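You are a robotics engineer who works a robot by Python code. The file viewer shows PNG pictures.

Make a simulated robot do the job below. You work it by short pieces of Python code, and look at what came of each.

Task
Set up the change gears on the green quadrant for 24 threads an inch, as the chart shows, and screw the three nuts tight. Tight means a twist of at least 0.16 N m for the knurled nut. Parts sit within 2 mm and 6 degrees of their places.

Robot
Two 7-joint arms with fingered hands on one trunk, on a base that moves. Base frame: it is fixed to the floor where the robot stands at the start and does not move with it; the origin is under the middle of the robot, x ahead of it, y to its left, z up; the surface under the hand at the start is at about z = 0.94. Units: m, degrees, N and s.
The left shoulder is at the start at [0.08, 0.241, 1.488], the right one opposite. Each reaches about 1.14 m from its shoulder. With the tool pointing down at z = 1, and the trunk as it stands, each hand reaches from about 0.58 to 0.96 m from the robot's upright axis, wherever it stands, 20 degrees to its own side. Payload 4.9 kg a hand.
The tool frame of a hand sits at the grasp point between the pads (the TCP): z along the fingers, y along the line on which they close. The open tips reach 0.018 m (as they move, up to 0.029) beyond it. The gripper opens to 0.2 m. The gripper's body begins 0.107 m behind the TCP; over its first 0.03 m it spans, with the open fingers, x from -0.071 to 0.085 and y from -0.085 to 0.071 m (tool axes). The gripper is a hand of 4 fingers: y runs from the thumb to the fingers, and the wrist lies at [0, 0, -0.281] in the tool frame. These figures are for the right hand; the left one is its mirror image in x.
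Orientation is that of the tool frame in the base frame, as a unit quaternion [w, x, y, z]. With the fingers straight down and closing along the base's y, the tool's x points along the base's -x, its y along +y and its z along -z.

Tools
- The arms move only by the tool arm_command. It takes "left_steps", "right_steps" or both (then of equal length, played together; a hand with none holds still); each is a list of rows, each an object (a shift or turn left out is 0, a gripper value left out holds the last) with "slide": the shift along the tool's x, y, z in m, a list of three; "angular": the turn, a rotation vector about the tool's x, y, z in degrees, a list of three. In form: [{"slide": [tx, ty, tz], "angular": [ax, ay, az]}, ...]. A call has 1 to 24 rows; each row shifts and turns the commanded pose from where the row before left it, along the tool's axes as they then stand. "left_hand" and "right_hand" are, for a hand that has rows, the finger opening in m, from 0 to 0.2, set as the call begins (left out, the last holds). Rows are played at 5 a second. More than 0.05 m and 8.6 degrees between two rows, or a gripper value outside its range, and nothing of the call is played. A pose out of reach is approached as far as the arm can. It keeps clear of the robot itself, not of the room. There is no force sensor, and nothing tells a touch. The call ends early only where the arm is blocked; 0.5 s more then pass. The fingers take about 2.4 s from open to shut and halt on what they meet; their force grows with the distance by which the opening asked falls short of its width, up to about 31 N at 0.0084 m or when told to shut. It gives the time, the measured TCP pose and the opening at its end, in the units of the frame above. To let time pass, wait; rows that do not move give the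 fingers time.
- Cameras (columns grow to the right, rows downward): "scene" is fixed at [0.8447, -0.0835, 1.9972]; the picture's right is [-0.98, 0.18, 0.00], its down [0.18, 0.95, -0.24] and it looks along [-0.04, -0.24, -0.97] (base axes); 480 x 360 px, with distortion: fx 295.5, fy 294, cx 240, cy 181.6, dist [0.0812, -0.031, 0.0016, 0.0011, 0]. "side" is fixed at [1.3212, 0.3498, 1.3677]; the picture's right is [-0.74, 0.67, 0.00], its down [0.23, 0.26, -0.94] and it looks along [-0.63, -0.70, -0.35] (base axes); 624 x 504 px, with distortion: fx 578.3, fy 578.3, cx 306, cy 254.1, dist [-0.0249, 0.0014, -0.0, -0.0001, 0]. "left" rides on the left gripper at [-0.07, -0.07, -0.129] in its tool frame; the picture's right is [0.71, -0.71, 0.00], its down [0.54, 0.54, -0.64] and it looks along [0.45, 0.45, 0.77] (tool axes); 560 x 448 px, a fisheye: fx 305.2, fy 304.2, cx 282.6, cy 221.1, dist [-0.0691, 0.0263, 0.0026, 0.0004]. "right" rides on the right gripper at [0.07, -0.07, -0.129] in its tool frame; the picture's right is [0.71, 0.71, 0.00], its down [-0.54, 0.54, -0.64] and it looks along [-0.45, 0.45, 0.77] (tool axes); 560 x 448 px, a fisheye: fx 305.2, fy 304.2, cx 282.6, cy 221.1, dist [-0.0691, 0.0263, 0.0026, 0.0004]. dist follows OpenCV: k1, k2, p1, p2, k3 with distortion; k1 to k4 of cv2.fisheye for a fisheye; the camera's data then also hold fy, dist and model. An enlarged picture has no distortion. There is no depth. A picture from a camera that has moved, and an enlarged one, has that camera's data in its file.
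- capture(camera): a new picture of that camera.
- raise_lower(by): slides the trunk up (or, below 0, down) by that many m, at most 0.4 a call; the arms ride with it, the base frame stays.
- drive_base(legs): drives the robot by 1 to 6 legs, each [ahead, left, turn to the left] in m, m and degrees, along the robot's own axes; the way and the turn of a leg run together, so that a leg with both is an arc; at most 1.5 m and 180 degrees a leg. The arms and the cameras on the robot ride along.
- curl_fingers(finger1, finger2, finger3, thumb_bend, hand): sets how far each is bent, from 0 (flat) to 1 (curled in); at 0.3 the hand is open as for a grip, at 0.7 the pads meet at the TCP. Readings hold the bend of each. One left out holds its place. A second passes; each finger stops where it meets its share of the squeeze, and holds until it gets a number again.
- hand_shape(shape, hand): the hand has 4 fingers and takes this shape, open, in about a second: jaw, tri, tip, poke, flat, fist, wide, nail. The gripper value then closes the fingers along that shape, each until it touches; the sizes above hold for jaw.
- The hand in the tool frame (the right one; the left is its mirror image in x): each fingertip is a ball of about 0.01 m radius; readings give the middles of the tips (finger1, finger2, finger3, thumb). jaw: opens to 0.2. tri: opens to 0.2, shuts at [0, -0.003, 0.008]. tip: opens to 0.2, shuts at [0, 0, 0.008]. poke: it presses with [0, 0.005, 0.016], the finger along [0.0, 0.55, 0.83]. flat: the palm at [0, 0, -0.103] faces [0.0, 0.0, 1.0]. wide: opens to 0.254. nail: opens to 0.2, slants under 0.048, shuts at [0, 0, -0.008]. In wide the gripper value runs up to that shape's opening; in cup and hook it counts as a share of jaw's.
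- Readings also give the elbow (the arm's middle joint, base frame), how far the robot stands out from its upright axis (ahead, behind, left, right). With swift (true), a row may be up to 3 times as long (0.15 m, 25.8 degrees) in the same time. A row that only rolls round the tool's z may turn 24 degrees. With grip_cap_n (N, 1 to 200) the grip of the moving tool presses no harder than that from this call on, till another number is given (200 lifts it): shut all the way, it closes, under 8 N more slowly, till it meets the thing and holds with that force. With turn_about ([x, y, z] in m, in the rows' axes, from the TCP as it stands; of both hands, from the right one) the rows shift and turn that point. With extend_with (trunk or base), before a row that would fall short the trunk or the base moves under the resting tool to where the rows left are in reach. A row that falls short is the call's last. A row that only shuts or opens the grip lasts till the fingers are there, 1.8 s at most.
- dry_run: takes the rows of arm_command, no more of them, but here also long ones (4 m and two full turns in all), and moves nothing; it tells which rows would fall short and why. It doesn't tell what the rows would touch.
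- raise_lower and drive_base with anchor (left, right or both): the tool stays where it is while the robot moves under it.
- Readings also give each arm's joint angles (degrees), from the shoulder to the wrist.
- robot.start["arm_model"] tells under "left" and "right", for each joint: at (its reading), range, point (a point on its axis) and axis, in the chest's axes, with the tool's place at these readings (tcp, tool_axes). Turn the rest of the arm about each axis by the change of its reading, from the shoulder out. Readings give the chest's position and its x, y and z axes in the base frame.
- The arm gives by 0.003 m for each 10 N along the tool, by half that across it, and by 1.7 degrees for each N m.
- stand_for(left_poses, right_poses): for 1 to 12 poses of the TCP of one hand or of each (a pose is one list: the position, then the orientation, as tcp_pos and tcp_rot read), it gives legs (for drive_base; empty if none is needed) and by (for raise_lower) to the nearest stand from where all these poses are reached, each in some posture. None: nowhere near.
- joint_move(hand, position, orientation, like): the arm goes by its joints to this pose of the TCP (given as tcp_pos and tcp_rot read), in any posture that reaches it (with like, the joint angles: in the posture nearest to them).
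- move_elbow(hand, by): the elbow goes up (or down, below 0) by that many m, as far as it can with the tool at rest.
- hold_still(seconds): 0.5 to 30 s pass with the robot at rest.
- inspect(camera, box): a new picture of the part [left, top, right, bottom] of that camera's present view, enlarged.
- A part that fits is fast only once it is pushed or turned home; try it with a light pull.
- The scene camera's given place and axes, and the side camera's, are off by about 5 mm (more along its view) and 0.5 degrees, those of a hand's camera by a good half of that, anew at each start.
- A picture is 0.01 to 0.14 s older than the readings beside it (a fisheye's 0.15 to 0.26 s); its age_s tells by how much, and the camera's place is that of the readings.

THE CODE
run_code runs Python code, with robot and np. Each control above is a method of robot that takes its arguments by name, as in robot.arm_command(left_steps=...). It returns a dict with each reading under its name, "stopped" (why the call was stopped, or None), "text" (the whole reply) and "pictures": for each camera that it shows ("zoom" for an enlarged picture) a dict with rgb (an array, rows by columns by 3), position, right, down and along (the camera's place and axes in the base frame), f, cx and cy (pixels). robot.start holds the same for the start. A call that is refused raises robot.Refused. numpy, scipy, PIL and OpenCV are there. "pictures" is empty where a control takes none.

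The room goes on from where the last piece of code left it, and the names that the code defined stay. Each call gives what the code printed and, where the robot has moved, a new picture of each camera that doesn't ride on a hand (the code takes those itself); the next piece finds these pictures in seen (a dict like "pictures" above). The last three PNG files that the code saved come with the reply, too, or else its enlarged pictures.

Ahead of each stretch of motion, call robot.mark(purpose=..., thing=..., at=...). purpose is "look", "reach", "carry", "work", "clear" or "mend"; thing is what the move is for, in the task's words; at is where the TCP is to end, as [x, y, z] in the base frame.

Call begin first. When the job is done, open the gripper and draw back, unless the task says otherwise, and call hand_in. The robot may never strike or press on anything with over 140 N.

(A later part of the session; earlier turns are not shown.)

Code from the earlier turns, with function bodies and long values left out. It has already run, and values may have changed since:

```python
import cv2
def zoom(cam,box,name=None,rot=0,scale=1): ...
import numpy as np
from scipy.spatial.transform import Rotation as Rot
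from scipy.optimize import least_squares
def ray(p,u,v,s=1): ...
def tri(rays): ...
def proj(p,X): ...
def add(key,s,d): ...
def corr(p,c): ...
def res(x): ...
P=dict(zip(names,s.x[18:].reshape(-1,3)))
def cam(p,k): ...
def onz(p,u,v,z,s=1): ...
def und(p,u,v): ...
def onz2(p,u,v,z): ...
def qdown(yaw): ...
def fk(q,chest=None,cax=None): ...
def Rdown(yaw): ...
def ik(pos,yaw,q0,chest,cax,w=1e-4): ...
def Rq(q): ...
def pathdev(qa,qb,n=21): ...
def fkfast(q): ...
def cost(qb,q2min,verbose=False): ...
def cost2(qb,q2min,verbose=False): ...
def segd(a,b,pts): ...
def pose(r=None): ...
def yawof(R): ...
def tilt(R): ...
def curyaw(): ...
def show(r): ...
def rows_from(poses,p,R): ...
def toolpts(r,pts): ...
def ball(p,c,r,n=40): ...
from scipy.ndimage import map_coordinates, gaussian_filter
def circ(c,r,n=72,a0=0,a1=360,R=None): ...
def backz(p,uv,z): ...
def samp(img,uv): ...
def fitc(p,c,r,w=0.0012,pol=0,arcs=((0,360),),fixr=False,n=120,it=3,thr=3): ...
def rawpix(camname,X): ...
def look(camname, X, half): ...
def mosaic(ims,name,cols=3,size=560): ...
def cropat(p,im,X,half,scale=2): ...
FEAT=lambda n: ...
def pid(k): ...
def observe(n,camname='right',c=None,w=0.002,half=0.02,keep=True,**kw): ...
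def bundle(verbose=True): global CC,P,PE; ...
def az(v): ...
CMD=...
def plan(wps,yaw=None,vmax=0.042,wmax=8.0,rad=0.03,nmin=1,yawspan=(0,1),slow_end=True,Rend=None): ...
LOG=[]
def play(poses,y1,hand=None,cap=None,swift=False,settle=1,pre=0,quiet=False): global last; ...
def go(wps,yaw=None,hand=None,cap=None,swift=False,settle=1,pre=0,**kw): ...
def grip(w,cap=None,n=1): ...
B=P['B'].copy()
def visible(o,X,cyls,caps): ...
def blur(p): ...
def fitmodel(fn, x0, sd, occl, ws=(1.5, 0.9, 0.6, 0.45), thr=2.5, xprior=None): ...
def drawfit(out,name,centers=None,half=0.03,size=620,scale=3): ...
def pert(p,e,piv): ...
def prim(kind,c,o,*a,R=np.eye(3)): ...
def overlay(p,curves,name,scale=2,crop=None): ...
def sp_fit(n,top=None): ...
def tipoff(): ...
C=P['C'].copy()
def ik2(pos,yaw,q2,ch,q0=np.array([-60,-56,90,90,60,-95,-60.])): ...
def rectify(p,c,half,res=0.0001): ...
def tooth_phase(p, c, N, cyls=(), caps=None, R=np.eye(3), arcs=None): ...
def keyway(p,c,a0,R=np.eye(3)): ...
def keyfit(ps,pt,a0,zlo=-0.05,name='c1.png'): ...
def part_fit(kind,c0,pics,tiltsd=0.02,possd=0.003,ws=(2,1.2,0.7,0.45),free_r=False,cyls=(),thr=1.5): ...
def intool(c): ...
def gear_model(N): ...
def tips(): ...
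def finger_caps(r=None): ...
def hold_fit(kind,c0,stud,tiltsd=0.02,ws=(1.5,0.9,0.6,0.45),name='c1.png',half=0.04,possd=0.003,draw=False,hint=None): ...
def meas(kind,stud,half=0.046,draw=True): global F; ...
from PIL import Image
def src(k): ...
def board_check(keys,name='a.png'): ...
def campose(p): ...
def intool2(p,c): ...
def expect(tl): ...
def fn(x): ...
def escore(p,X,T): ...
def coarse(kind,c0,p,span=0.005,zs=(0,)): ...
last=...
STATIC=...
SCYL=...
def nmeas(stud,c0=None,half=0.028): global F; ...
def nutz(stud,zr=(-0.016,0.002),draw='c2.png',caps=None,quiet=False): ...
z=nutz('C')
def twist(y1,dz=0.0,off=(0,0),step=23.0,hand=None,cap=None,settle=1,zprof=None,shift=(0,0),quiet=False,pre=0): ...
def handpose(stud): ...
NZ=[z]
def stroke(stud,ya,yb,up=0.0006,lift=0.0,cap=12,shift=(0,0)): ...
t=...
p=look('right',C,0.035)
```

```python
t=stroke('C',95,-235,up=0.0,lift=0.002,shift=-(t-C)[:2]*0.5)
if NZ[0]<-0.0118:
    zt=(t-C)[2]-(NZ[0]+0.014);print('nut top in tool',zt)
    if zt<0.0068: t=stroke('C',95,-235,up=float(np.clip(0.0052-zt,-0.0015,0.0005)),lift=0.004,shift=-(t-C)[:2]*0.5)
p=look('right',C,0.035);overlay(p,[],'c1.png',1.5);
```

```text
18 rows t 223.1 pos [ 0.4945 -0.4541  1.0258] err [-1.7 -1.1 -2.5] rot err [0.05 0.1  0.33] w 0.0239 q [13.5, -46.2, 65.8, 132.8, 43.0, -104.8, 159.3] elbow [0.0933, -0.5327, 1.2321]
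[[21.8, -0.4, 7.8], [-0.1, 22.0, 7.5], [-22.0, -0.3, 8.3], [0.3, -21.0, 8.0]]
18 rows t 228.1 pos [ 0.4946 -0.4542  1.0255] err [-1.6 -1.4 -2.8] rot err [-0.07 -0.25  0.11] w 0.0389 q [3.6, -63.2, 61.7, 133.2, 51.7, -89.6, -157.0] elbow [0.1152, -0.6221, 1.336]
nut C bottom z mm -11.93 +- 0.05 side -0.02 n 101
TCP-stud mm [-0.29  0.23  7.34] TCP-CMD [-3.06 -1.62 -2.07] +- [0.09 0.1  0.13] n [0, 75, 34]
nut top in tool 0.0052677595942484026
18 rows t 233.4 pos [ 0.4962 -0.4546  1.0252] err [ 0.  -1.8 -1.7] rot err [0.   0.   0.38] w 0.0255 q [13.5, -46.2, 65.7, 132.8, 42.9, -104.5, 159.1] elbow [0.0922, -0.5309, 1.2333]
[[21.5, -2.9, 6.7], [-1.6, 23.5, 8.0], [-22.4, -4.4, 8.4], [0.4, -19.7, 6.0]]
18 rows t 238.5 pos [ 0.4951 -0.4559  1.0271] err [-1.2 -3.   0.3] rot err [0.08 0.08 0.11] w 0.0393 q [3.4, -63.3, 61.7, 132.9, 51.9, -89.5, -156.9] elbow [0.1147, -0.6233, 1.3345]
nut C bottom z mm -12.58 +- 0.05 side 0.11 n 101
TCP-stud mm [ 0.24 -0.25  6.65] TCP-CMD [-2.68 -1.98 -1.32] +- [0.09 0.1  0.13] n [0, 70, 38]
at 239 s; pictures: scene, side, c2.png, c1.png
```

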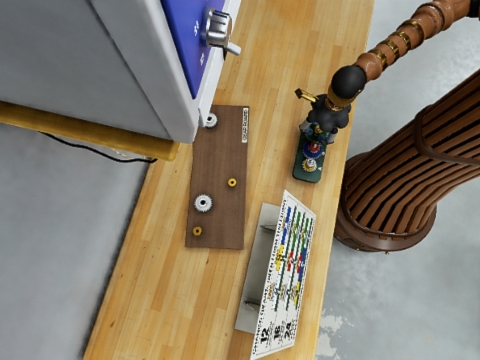

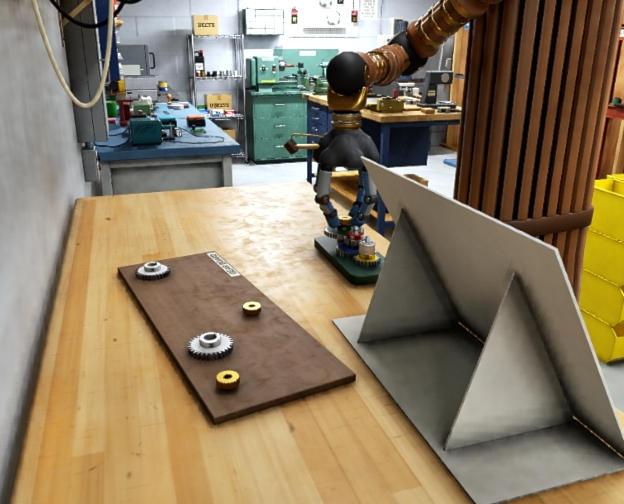

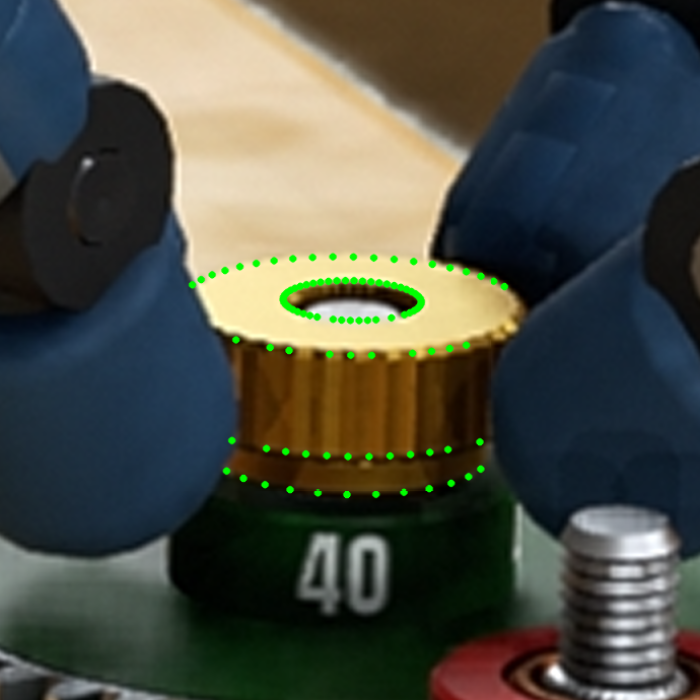

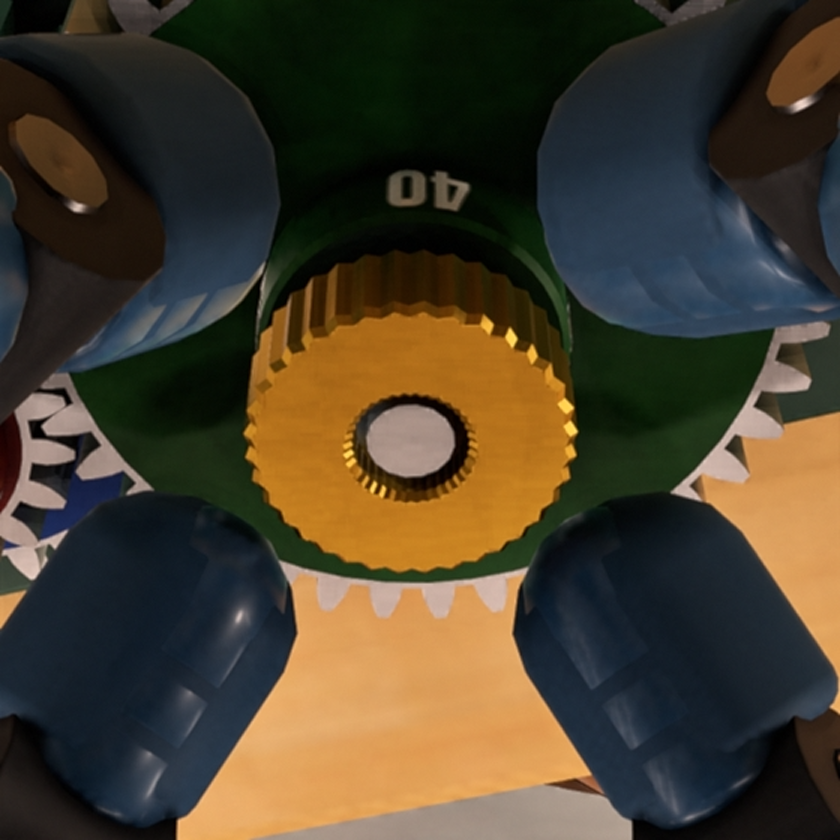

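```python
def handpose(stud,quiet=False):
    global HP
    hp=[look('right',P[n]-[0,0,0.015],0.042) for n in 'ABC'];piv=pose()[0];caps=finger_caps()
    cyl=SCYL+[(P[stud],0.0155,1.005,NZ[0]+P[stud][2]+0.014)]
    def st(h,n):
        L=[prim(k[0],cc,h['position'],*k[1:]) for cc,k in STATIC if np.linalg.norm((cc-P[n])[:2])<0.01];return np.vstack([l[0] for l in L]),np.vstack([l[1] for l in L])
    S=[]
    for h,n in zip(hp,'ABC'):
        X,T=st(h,n);v=visible(h['position'],X,cyl,caps)
        if v.any(): S.append((h,X[v],T[v]))
    gr=np.arange(-0.003,0.00301,0.0004)
    e0=np.array(max(((sum(escore(h,X-[a,b_,dz],T) for h,X,T in S),a,b_,dz) for a in gr for b_ in gr for dz in (-0.0015,0,0.0015)))[1:])
    x,e,out=fitmodel(lambda x:[(q,*st(q,n)) for q,n in zip([pert(h,x,piv) for h in hp],'ABC')],np.r_[e0,0,0,0],[0.001]*3+[np.radians(0.2)]*3,lambda p,X,x:visible(p['position'],X,cyl,caps),ws=(1.2,0.8,0.5),thr=1.5,xprior=np.zeros(6))
    t,R=campose(hp[0]);t=t+x[:3];R=Rot.from_rotvec(x[3:]).as_matrix()@R;ey=np.degrees(Rot.from_matrix(R@CMD['R'].T).as_rotvec())
    HP=dict(x=x,piv=piv,t=t,ey=ey)
    if not quiet: print('TCP-stud mm',((t-P[stud])*1000).round(2),'TCP-CMD',((t-CMD['p'])*1000).round(2),'rot-CMD',ey.round(2),'+-',np.degrees(e[5]).round(2),'n',[int(o[2].sum()) for o in out])
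    return t
def knurl(stud,name=None):
    c=P[stud]+[0,0,NZ[0]+0.014];p=pert(look('right',c,0.02),HP['x'],HP['piv'])
    f=fitc(p,c,0.0059,w=0.001,pol=0,thr=1.0,fixr=True);c=f['c']
    a0=np.arctan2(*(p['position']-c)[1::-1]);t=a0+np.pi+np.radians(np.arange(-100,100,0.25));rs=np.linspace(0.0135,0.0162,55)
    X=c+np.stack([np.cos(t)[:,None]*rs,np.sin(t)[:,None]*rs,-0.0006+0*t[:,None]*rs],-1)
    I=samp(blur(p),proj(p,X.reshape(-1,3))).reshape(len(t),len(rs),3);gold=(I[...,0]-I[...,2])/(I.sum(-1)+20)
    g_=-np.gradient(gaussian_filter(gold,(1,1)),axis=1);w=np.clip(g_,0,None)**4;r=(w*rs).sum(1)/w.sum(1)
    ok=visible(p['position'],X[:,40],[],[(a,b_,rr-0.002) for a,b_,rr in finger_caps()]);r=r-gaussian_filter(r,30)
    N=36;z=(r*np.exp(1j*N*t))[ok].mean()
    print('knurl phase',round(np.degrees(np.angle(z))/N%10,2),'amp',round(abs(z)*2000,3),'n',ok.sum(),{n:round(abs((r*np.exp(1j*n*t))[ok].mean())*2000,2) for n in (30,32,36,40)})
    if name: Image.fromarray(rectify(p,c,0.018,0.00005)).save(name)
t=handpose('C');knurl('C','c1.png')
print(last['right_joint angles'])
```

```text
TCP-stud mm [ 0.24 -0.25  6.64] TCP-CMD [-2.67 -1.98 -1.33] rot-CMD [0.24 0.09 0.22] +- 0.12 n [0, 69, 38]
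knurl phase 5.82 amp 0.177 n 800 {30: np.float64(0.02), 32: np.float64(0.01), 36: np.float64(0.18), 40: np.float64(0.05)}
[3.4, -63.3, 61.7, 132.9, 51.9, -89.5, -156.9]
at 239 s; pictures: c1.png
```

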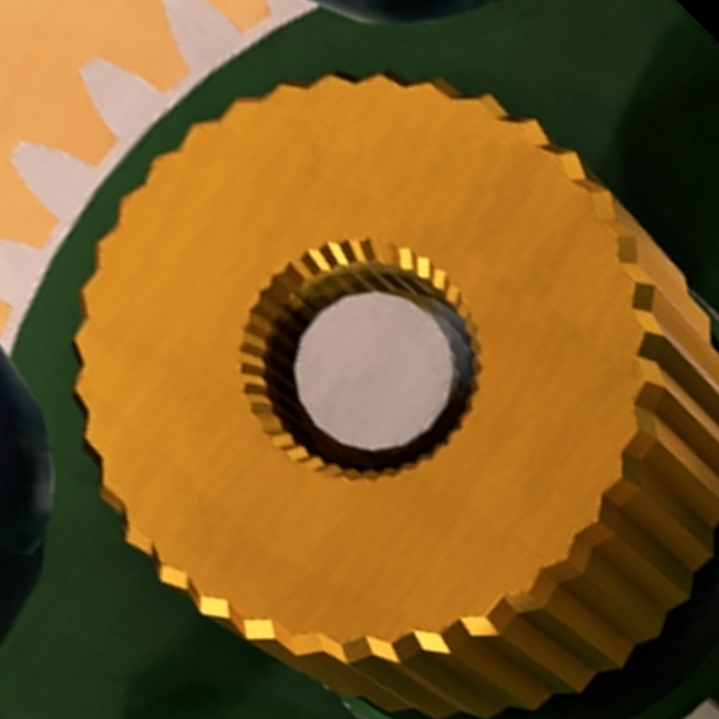

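```python
def brushed(stud):
    c=P[stud]+[0,0,NZ[0]+0.014];p=pert(look('right',c,0.02),HP['x'],HP['piv'])
    c=fitc(p,c,0.0059,w=0.001,pol=0,thr=1.0,fixr=True)['c']
    im=rectify(p,c,0.013,0.00005).astype(float)[...,:2].sum(2);n=im.shape[0];yy,xx=np.mgrid[:n,:n]-n//2;r=np.hypot(xx,yy)*0.05
    m=((r>6.8)&(r<12.0)).astype(float);lo=gaussian_filter(im*m,14)/np.maximum(gaussian_filter(m,14),1e-3);d=gaussian_filter((im/lo-1)*m,1.2)*gaussian_filter(m,3)*m
    Fq=abs(np.fft.fftshift(np.fft.fft2(d,(2048,2048))))**2;a=np.arange(0,180,0.5);rr=np.arange(40,260)
    S=map_coordinates(Fq,[1024-np.outer(np.sin(np.radians(a)),rr),1024+np.outer(np.cos(np.radians(a)),rr)],order=1);S=(S/np.median(S,0)).mean(1);S=gaussian_filter(S,3,mode='wrap')
    print('grain dir',(a[S.argmax()]+90)%180,'contrast',round(S.max()/np.median(S),1))
brushed('C')
go([CMD['p']+[0,0,-0.001]],nmin=1,settle=0)
twist(70,dz=0,hand=0.0,cap=25,pre=4,settle=2,step=6);print(tips())
t=handpose('C');knurl('C','c1.png');brushed('C');nutz('C')
p=look('right',C,0.035);overlay(p,[],'c3.png',1.5);
```

```text
code128:6: RuntimeWarning: divide by zero encountered in divide
  m=((r>6.8)&(r<12.0)).astype(float);lo=gaussian_filter(im*m,14)/np.maximum(gaussian_filter(m,14),1e-3);d=gaussian_filter((im/lo-1)*m,1.2)*gaussian_filter(m,3)*m
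code128:6: RuntimeWarning: invalid value encountered in multiply
  m=((r>6.8)&(r<12.0)).astype(float);lo=gaussian_filter(im*m,14)/np.maximum(gaussian_filter(m,14),1e-3);d=gaussian_filter((im/lo-1)*m,1.2)*gaussian_filter(m,3)*m
grain dir 90.0 contrast nan
1 rows t 239.0 pos [ 0.4952 -0.4555  1.0266] err [-1.1 -2.6  0.8] rot err [ 0.25 -0.07 -0.06] w 0.0393 q [4.5, -61.3, 62.0, 132.6, 50.9, -91.0, -158.4] elbow [0.1083, -0.6147, 1.3232]
12 rows t 242.7 pos [ 0.4955 -0.4553  1.0241] err [-0.8 -2.4 -1.7] rot err [-0.09 -0.07  0.46] w 0.0257 q [9.4, -53.3, 64.1, 132.7, 46.8, -98.5, -140.1] elbow [0.0968, -0.5729, 1.2731]
[[20.2, -3.3, 6.5], [5.1, 22.2, 7.1], [-22.6, 4.9, 7.4], [0.4, -20.6, 6.9]]
TCP-stud mm [ 0.42 -0.79  4.54] TCP-CMD [-2.5  -2.53 -2.43] rot-CMD [-0.28 -0.08  0.43] +- 0.06 n [34, 70, 24]
code127:25: RuntimeWarning: invalid value encountered in divide
  g_=-np.gradient(gaussian_filter(gold,(1,1)),axis=1);w=np.clip(g_,0,None)**4;r=(w*rs).sum(1)/w.sum(1)
knurl phase nan amp nan n 405 {30: np.float64(nan), 32: np.float64(nan), 36: np.float64(nan), 40: np.float64(nan)}
grain dir 90.0 contrast nan
nut C bottom z mm -12.62 +- 0.07 side 0.12 n 69
at 243 s; pictures: scene, side, c1.png, c2.png, c3.png
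```

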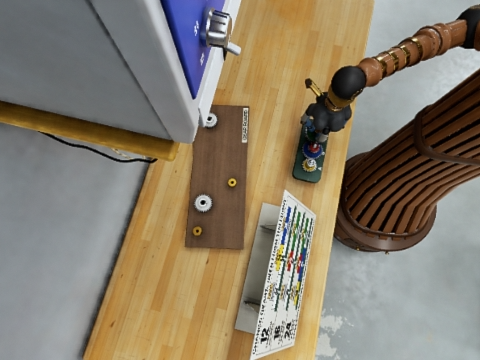

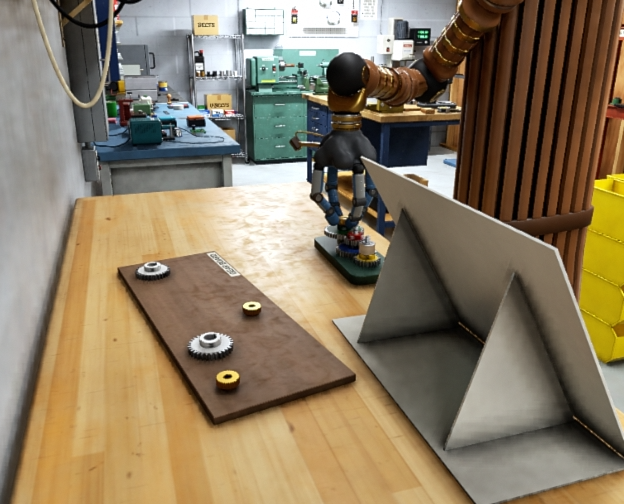

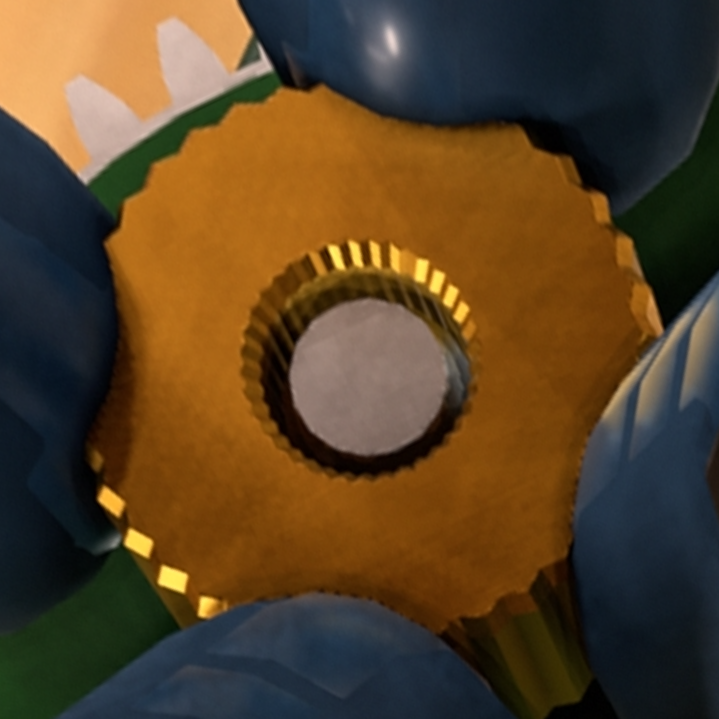

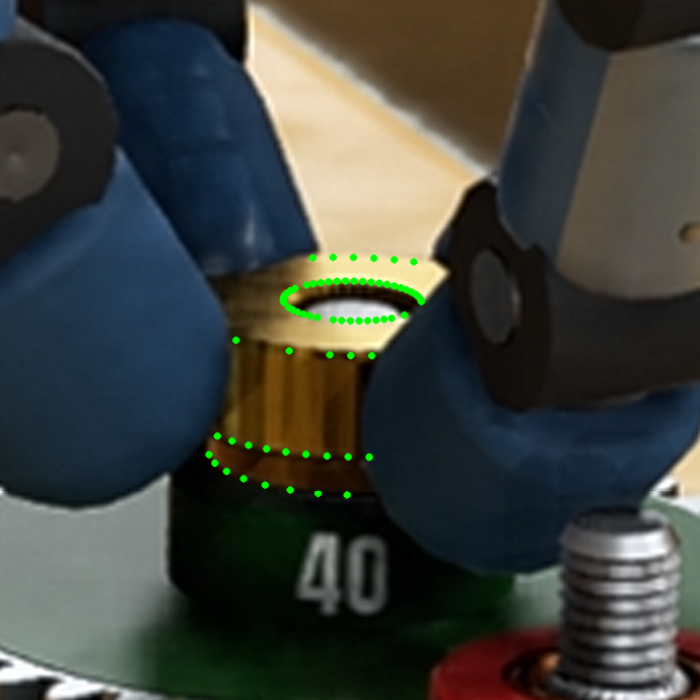

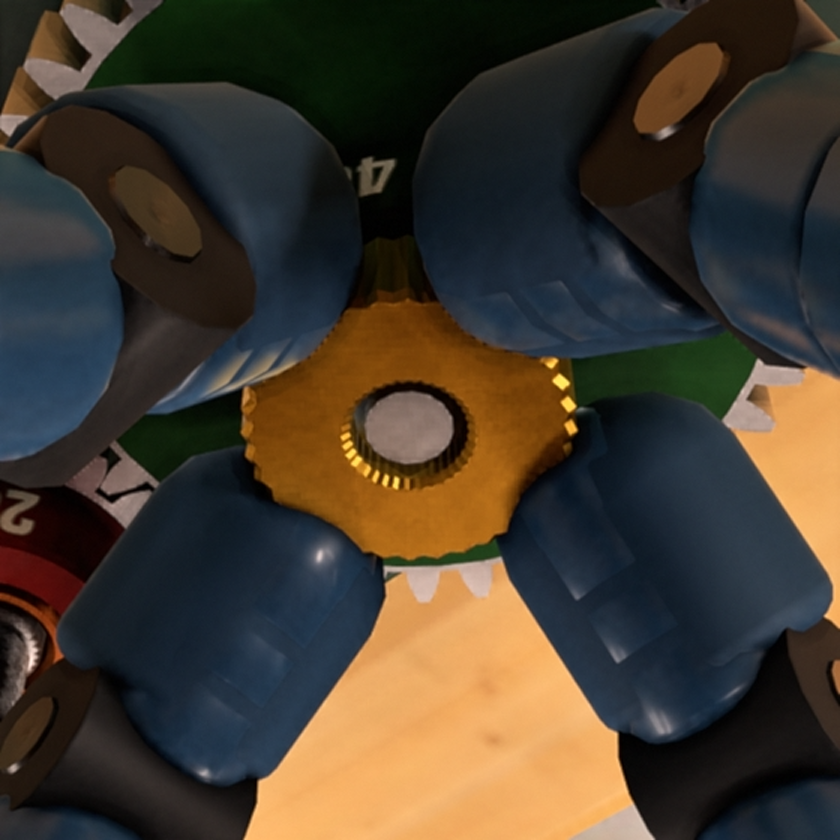

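```python
def shot():
    ps=[robot.capture(camera='right')['pictures']['right'] for _ in range(3)]
    p=dict(ps[0]);p['rgb']=np.mean([q['rgb'].astype(np.float32) for q in ps],0).astype(np.uint8);return p
def cam_motion(p0,p1,name=None):
    # rigid motion of the hand camera between two raw pictures, from the bench's grain
    a,b_=[cv2.cvtColor(q['rgb'],cv2.COLOR_RGB2GRAY).astype(np.float32) for q in (p0,p1)]
    nz=lambda g:np.clip(128+900*(cv2.GaussianBlur(g,(0,0),0.8)/(cv2.GaussianBlur(g,(0,0),5)+5)-0.97),0,255).astype(np.uint8)
    wood=lambda q:(lambda I:(I[...,0]>1.25*I[...,2])&(I[...,0]>I[...,1])&(I[...,0]>90)&(I[...,2]>0.25*I[...,0]))(cv2.GaussianBlur(q['rgb'].astype(np.float32),(0,0),1))
    m=cv2.erode((wood(p0)&wood(p1)).astype(np.uint8),np.ones((23,23),np.uint8))
    a,b_=nz(a),nz(b_);pts=cv2.goodFeaturesToTrack(a,600,0.02,6,mask=m,blockSize=9)
    q,st,_=cv2.calcOpticalFlowPyrLK(a,b_,pts,None,winSize=(21,21),maxLevel=2);bk,st2,_=cv2.calcOpticalFlowPyrLK(b_,a,q,None,winSize=(21,21),maxLevel=2)
    ok=(st[:,0]>0)&(st2[:,0]>0)&(np.linalg.norm(bk-pts,axis=2)[:,0]<0.3);pts,q=pts[ok],q[ok]
    K=np.array([[p0['f'],0,p0['cx']],[0,p0['fy'],p0['cy']],[0,0,1]]);D=np.array(p0['dist'],float)
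    un=lambda u:(lambda v:np.c_[v,np.ones(len(v))])(cv2.fisheye.undistortPoints(u.astype(np.float64),K,D)[:,0])
    Rc=np.stack([p0['right'],p0['down'],p0['along']],1);d0=un(pts)@Rc.T;d1=un(q)@Rc.T;d1/=np.linalg.norm(d1,axis=1)[:,None]
    o=np.array(p0['position']);g=d0[:,2]<-0.15;d0,d1=d0[g],d1[g];X=o+d0*((0.94-o[2])/d0[:,2])[:,None];piv=campose(p0)[0]
    def r_(x):
        R=Rot.from_rotvec(x[3:]).as_matrix();v=(X-(piv+R@(o-piv)+x[:3]))@R;v/=np.linalg.norm(v,axis=1)[:,None];return ((v-d1)*305).ravel()
    s=least_squares(r_,np.zeros(6),loss='cauchy',f_scale=0.15,x_scale=0.001);res_=r_(s.x)
    err=np.sqrt(np.diag(np.linalg.inv(s.jac.T@s.jac)))*np.median(abs(res_))*1.5*2
    print('shift mm',(s.x[:3]*1000).round(2),'turn deg',np.degrees(s.x[3:]).round(3),'+-',np.degrees(err[5]).round(3),'n',len(X),'mad',np.median(abs(res_)).round(3))
    if name:
        im=cv2.resize(p0['rgb'],None,fx=2,fy=2)
        for u,v in zip(pts[g,0],q[g,0]): cv2.line(im,tuple((u*2).astype(int)),tuple(((u+(v-u)*5)*2).astype(int)),(0,0,255),1);cv2.circle(im,tuple((u*2).astype(int)),2,(0,255,0),-1)
        Image.fromarray(im).save(name)
    return s.x
twist(50,dz=0,hand=0.0,cap=200,pre=2,settle=2,step=6);print(tips())
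t=handpose('C');nutz('C');L0=shot()
c=C+[0,0,NZ[0]+0.014];p=pert(look('right',c,0.02),HP['x'],HP['piv']);Image.fromarray(rectify(p,fitc(p,c,0.0059,w=0.001,pol=0,thr=1.0,fixr=True)['c'],0.018,0.00005)).save('c1.png')
Image.fromarray(L0['rgb']).resize((1120,896)).save('c3.png')
```

```text
9 rows t 245.0 pos [ 0.4894 -0.4645  1.0279] err [ -6.9 -11.6   2.1] rot err [-0.71  0.43 -0.46] w 0.0254 q [12.3, -48.7, 65.9, 132.8, 44.1, -103.5, -123.6] elbow [0.0912, -0.5453, 1.2447]
[[8.4, 5.6, 1.1], [4.3, 19.4, 5.7], [-10.6, -15.0, 0.2], [-0.4, -11.0, 2.3]]
TCP-stud mm [-4.52 -9.31  9.45] TCP-CMD [ -7.43 -11.05   2.48] rot-CMD [-0.68  0.51 -0.44] +- 0.05 n [33, 76, 37]
nut C bottom z mm -12.55 +- 0.06 side 0.2 n 103
at 245 s; pictures: scene, side, c2.png, c1.png, c3.png
```

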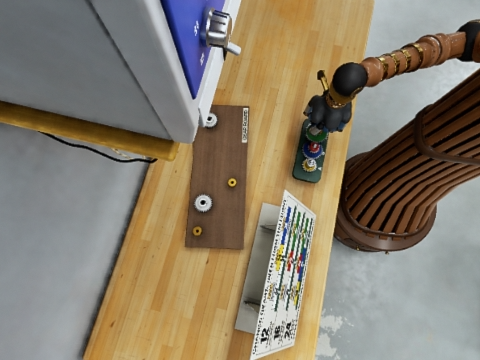

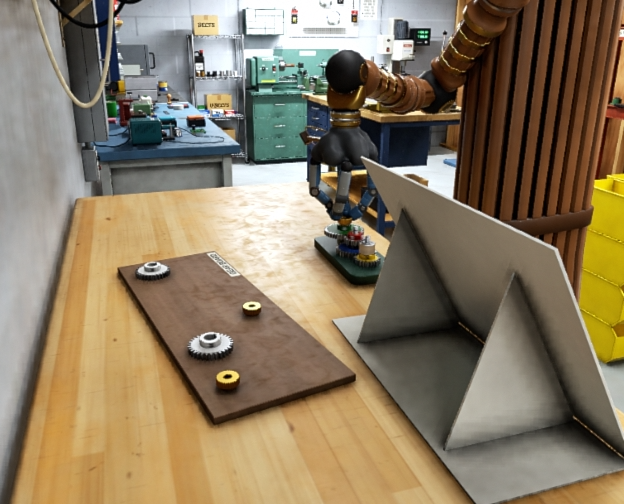

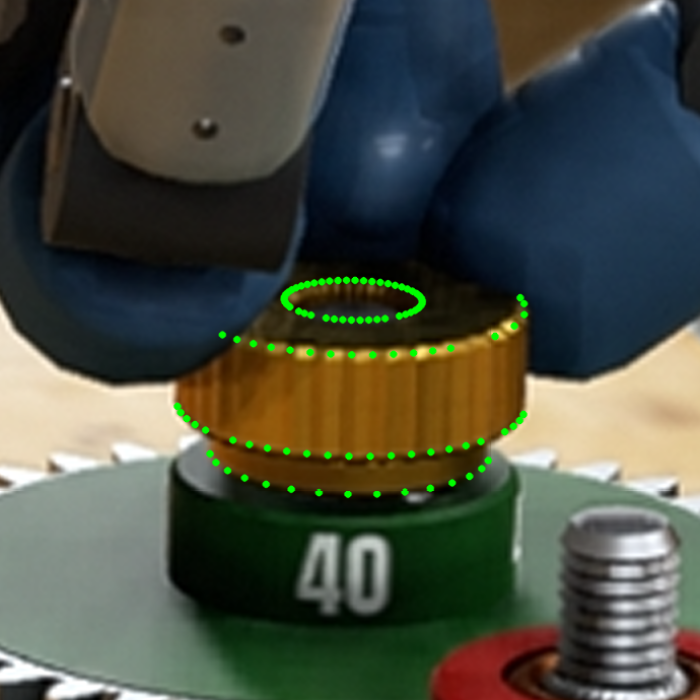

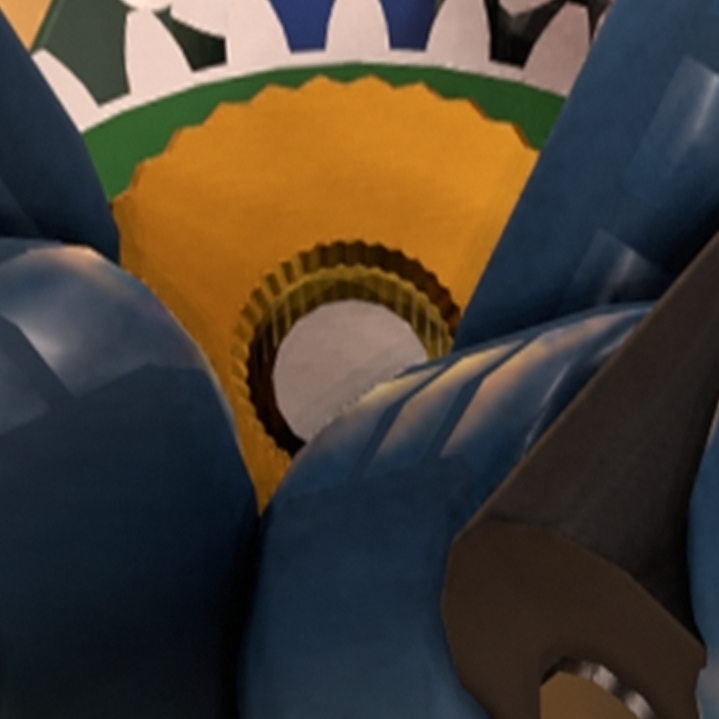

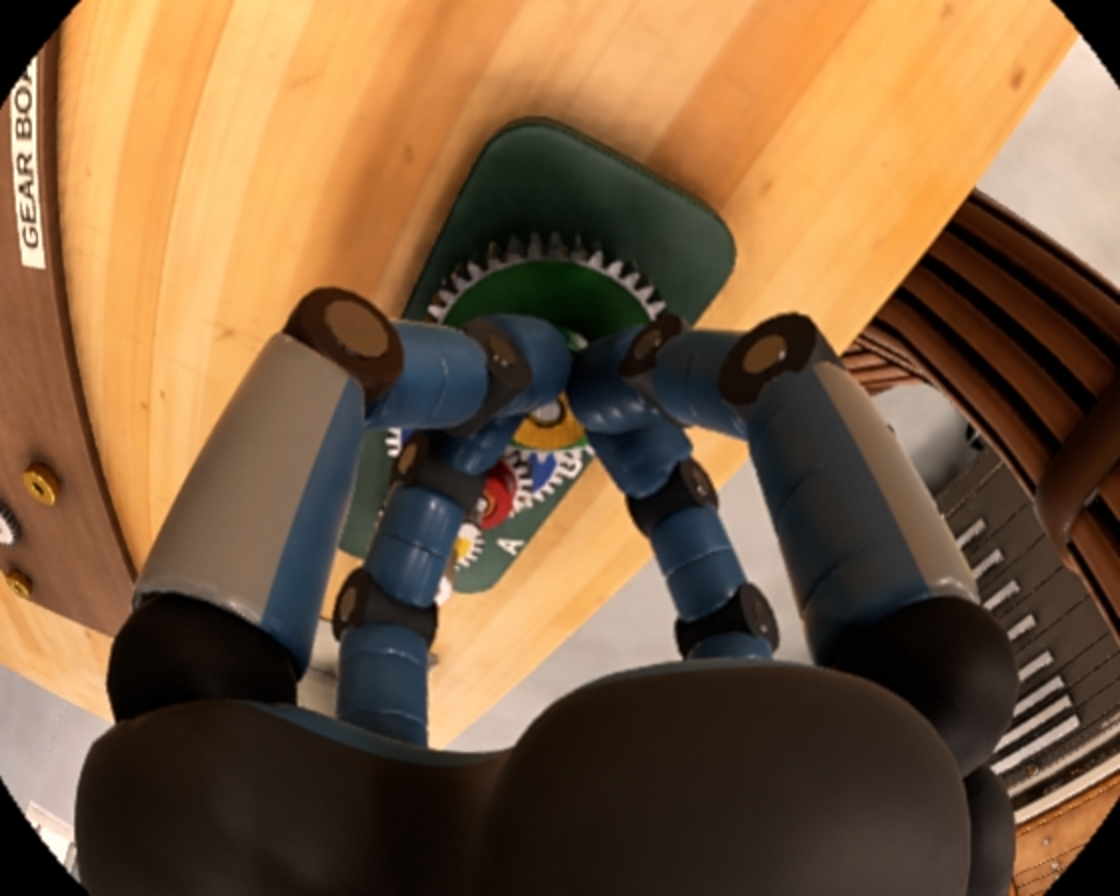

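```python
robot.mark(purpose='mend',thing='nut for C',at=[C[0],C[1],1.034])
go([CMD['p']+[0,0,0.009]],hand=0.044,cap=15,nmin=2,settle=4);print(tips())
NZ[0]=nutz('C');t=handpose('C');knurl('C','c1.png')
ps=look('side',B-[0,0,0.03],0.06);overlay(ps,[circ(P[n],0.004,12) for n in 'ABC'],'c3.png');
```

```text
6 rows t 246.7 pos [ 0.4958 -0.4538  1.0333] err [-0.5 -0.9 -1.5] rot err [0.26 0.25 0.05] w 0.0448 q [11.8, -48.4, 66.5, 133.4, 45.2, -103.8, -123.4] elbow [0.0953, -0.5454, 1.246]
[[30.8, -0.5, 7.4], [-0.3, 31.4, 7.4], [-31.0, -0.8, 7.5], [0.6, -31.4, 8.4]]
nut C bottom z mm -3.86 +- 0.24 side -0.04 n 12
TCP-stud mm [ 1.14  1.03 14.93] TCP-CMD [-1.77 -0.71 -1.04] rot-CMD [ 0.19  0.25 -0.04] +- 0.08 n [0, 35, 42]
knurl phase 4.99 amp 0.271 n 800 {30: np.float64(0.05), 32: np.float64(0.21), 36: np.float64(0.27), 40: np.float64(0.01)}
at 247 s; pictures: scene, side, c2.png, c1.png, c3.png
```

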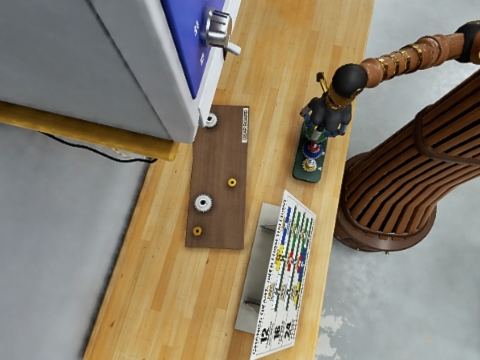

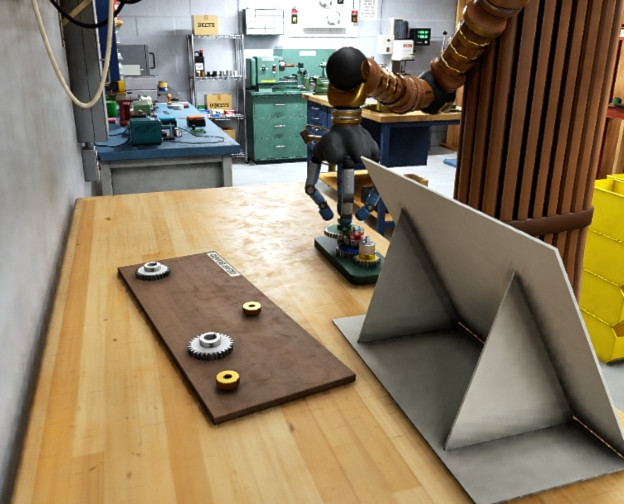

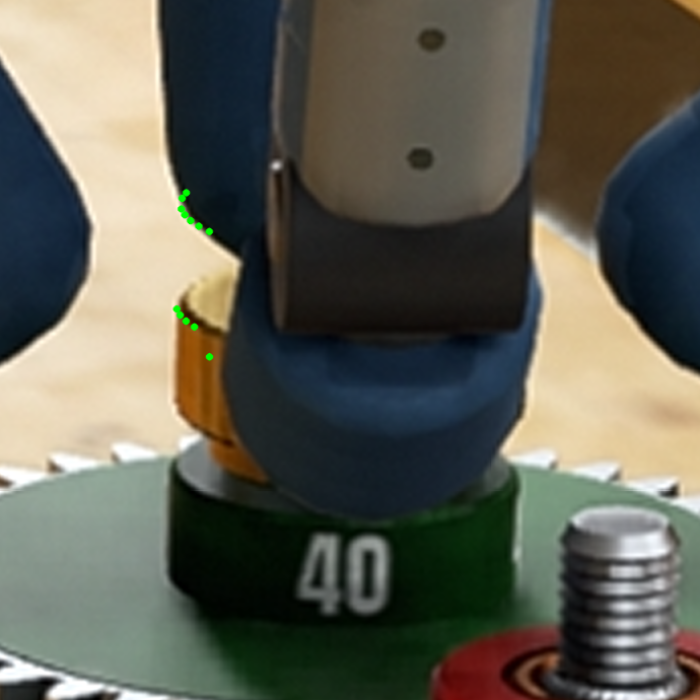

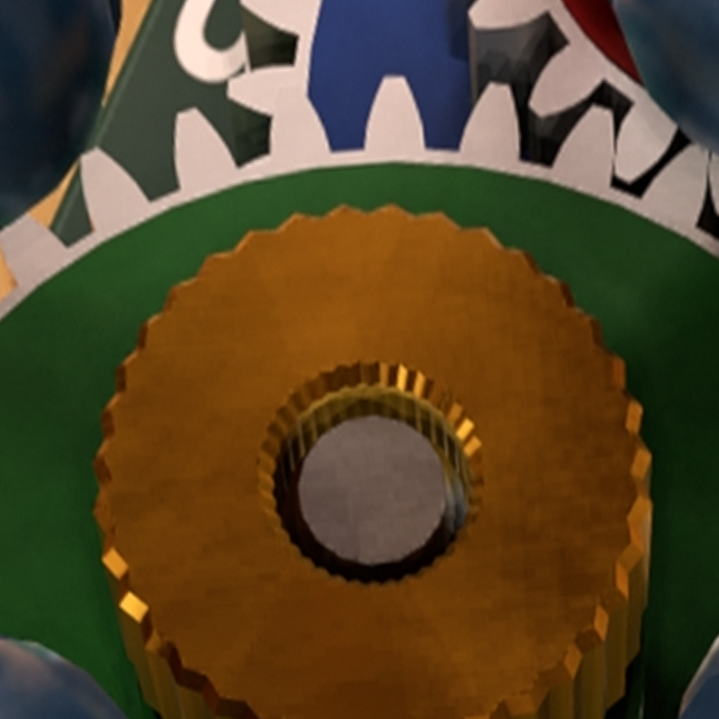

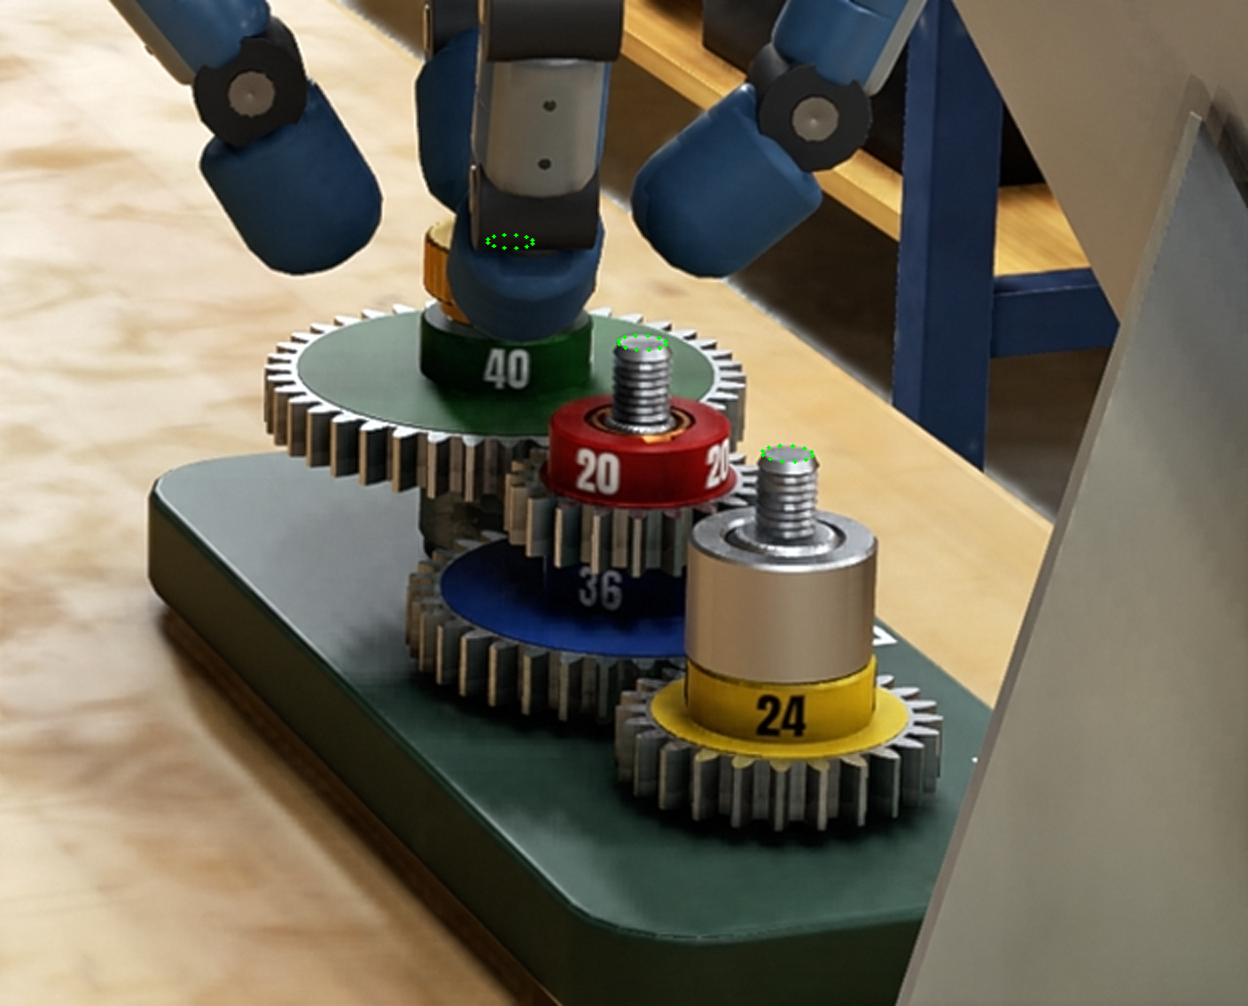

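```python
NZ[0]=-0.0126
t=handpose('C');knurl('C','c1.png')
p=pert(look('right',C-[0,0,0.02],0.05),HP['x'],HP['piv']);print(tooth_phase(p,C-[0,0,0.0237],40,cyls=[(C,0.0155,0.995,1.0203)]))
import os,glob
fs=sorted(glob.glob('*zoom*'),key=os.path.getmtime);print(len(fs),fs[-12:],os.getcwd())
print([ (round(l[0],1),l[2].round(2).tolist()) for l in LOG[-16:]])
```

```text
TCP-stud mm [ 1.14  1.03 14.9 ] TCP-CMD [-1.77 -0.7  -1.07] rot-CMD [ 0.18  0.25 -0.05] +- 0.07 n [0, 36, 55]
knurl phase 5.67 amp 0.162 n 800 {30: np.float64(0.01), 32: np.float64(0.01), 36: np.float64(0.16), 40: np.float64(0.02)}
(np.float64(0.4061216585331473), [(0, -0.22), (30, -0.21), (60, -0.09), (90, 0.19), (120, 0.02), (150, 0.05), (210, 0.35), (240, 0.3), (270, -0.21), (300, -0.19)])
0 [] /workdir/runs/start0
[(187.8, [0.0, 0.0, 0.27]), (188.9, [-0.08, -0.08, 0.27]), (193.3, [-0.11, 0.04, -0.03]), (198.0, [0.08, -0.08, 0.11]), (202.9, [0.36, -0.06, -0.03]), (207.9, [0.32, 0.18, 0.35]), (212.9, [0.05, 0.1, -0.03]), (218.1, [-0.07, -0.25, 0.27]), (223.1, [0.05, 0.1, 0.33]), (228.1, [-0.07, -0.25, 0.11]), (233.4, [0.0, 0.0, 0.38]), (238.5, [0.08, 0.08, 0.11]), (239.0, [0.25, -0.07, -0.06]), (242.7, [-0.09, -0.07, 0.46]), (245.0, [-0.71, 0.43, -0.46]), (246.7, [0.26, 0.25, 0.05])]
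at 247 s; pictures: c1.png
```

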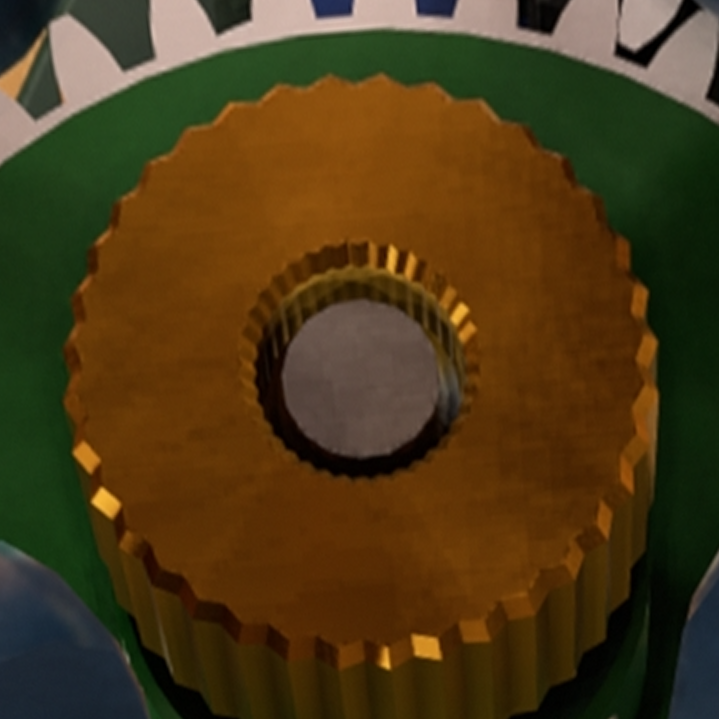

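```python
d=np.r_[-(t-C)[:2]*0.6,0.0040-(t-C)[2]]
go([CMD['p']+d],yaw=40,hand=0.039,vmax=0.005,yawspan=(0,0.6),settle=1)
t=handpose('C')
grip(0.0,cap=22,n=4);S0=shot()
robot.mark(purpose='work',thing='nut for C',at=[C[0],C[1],1.023])
twist(18,dz=0,settle=2,step=6);print(tips());S1=shot()
x=cam_motion(S0,S0);t=handpose('C')
p=look('right',C,0.035);overlay(p,[],'c3.png',1.5)
grip(0.039,n=3);S2=shot()
x=cam_motion(S1,S2,'c2.png');print('torque',-np.degrees(x[5])/1.7)
t=handpose('C');knurl('C','c1.png')
```

```text
4 rows t 248.0 pos [ 0.4935 -0.4544  1.0234] err [-2.1 -0.9 -0.5] rot err [-0.07 -0.15 -0.12] w 0.0381 q [12.7, -48.2, 64.9, 132.7, 43.7, -102.5, -113.9] elbow [0.0872, -0.542, 1.2387]
TCP-stud mm [-0.32  1.    3.58] TCP-CMD [-2.55 -0.11 -1.49] rot-CMD [-0.04 -0.08 -0.02] +- 0.05 n [61, 71, 29]
4 rows t 249.8 pos [ 0.4943 -0.454   1.0214] err [-1.3 -0.5 -2.5] rot err [-0.07 -0.15 -0.12] w 0.0257 q [12.7, -48.1, 64.8, 132.6, 43.6, -102.5, -113.9] elbow [0.0872, -0.542, 1.2387]
tips [[22.0, 0.1, 6.6], [0.0, 22.1, 8.2], [-21.1, 0.3, 7.3], [0.2, -20.8, 8.2]]
7 rows t 251.7 pos [ 0.4945 -0.4543  1.0219] err [-1.1 -0.8 -2. ] rot err [-0.13  0.1   0.76] w 0.0255 q [12.2, -48.8, 64.7, 132.5, 43.9, -102.0, -92.1] elbow [0.0919, -0.5435, 1.2459]
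[[21.7, -3.3, 7.0], [4.1, 21.8, 6.4], [-21.0, 0.6, 6.5], [0.2, -20.8, 8.2]]
shift mm [0. 0. 0.] turn deg [0. 0. 0.] +- 0.0 n 8 mad 0.0
TCP-stud mm [0.49 0.3  3.09] TCP-CMD [-1.74 -0.81 -1.98] rot-CMD [-0.34  0.03  0.54] +- 0.03 n [117, 95, 27]
3 rows t 254.0 pos [ 0.496  -0.4553  1.0228] err [ 0.4 -1.8 -1.1] rot err [-0.13  0.1   0.19] w 0.0391 q [12.1, -48.6, 64.9, 132.5, 44.0, -102.3, -91.6] elbow [0.0934, -0.5438, 1.2448]
tips [[28.6, -0.8, 7.5], [0.3, 29.5, 8.2], [-28.6, 0.6, 8.1], [0.2, -29.4, 8.0]]
shift mm [-0.76  0.07  1.13] turn deg [ 0.091 -0.117  0.043] +- 0.035 n 18 mad 0.084
torque -0.025427563386180824
TCP-stud mm [0.54 0.21 4.77] TCP-CMD [-1.69 -0.91 -0.3 ] rot-CMD [-0.35  0.06 -0.05] +- 0.03 n [115, 99, 36]
knurl phase 5.87 amp 0.168 n 800 {30: np.float64(0.02), 32: np.float64(0.01), 36: np.float64(0.17), 40: np.float64(0.05)}
at 254 s; pictures: scene, side, c3.png, c2.png, c1.png
```

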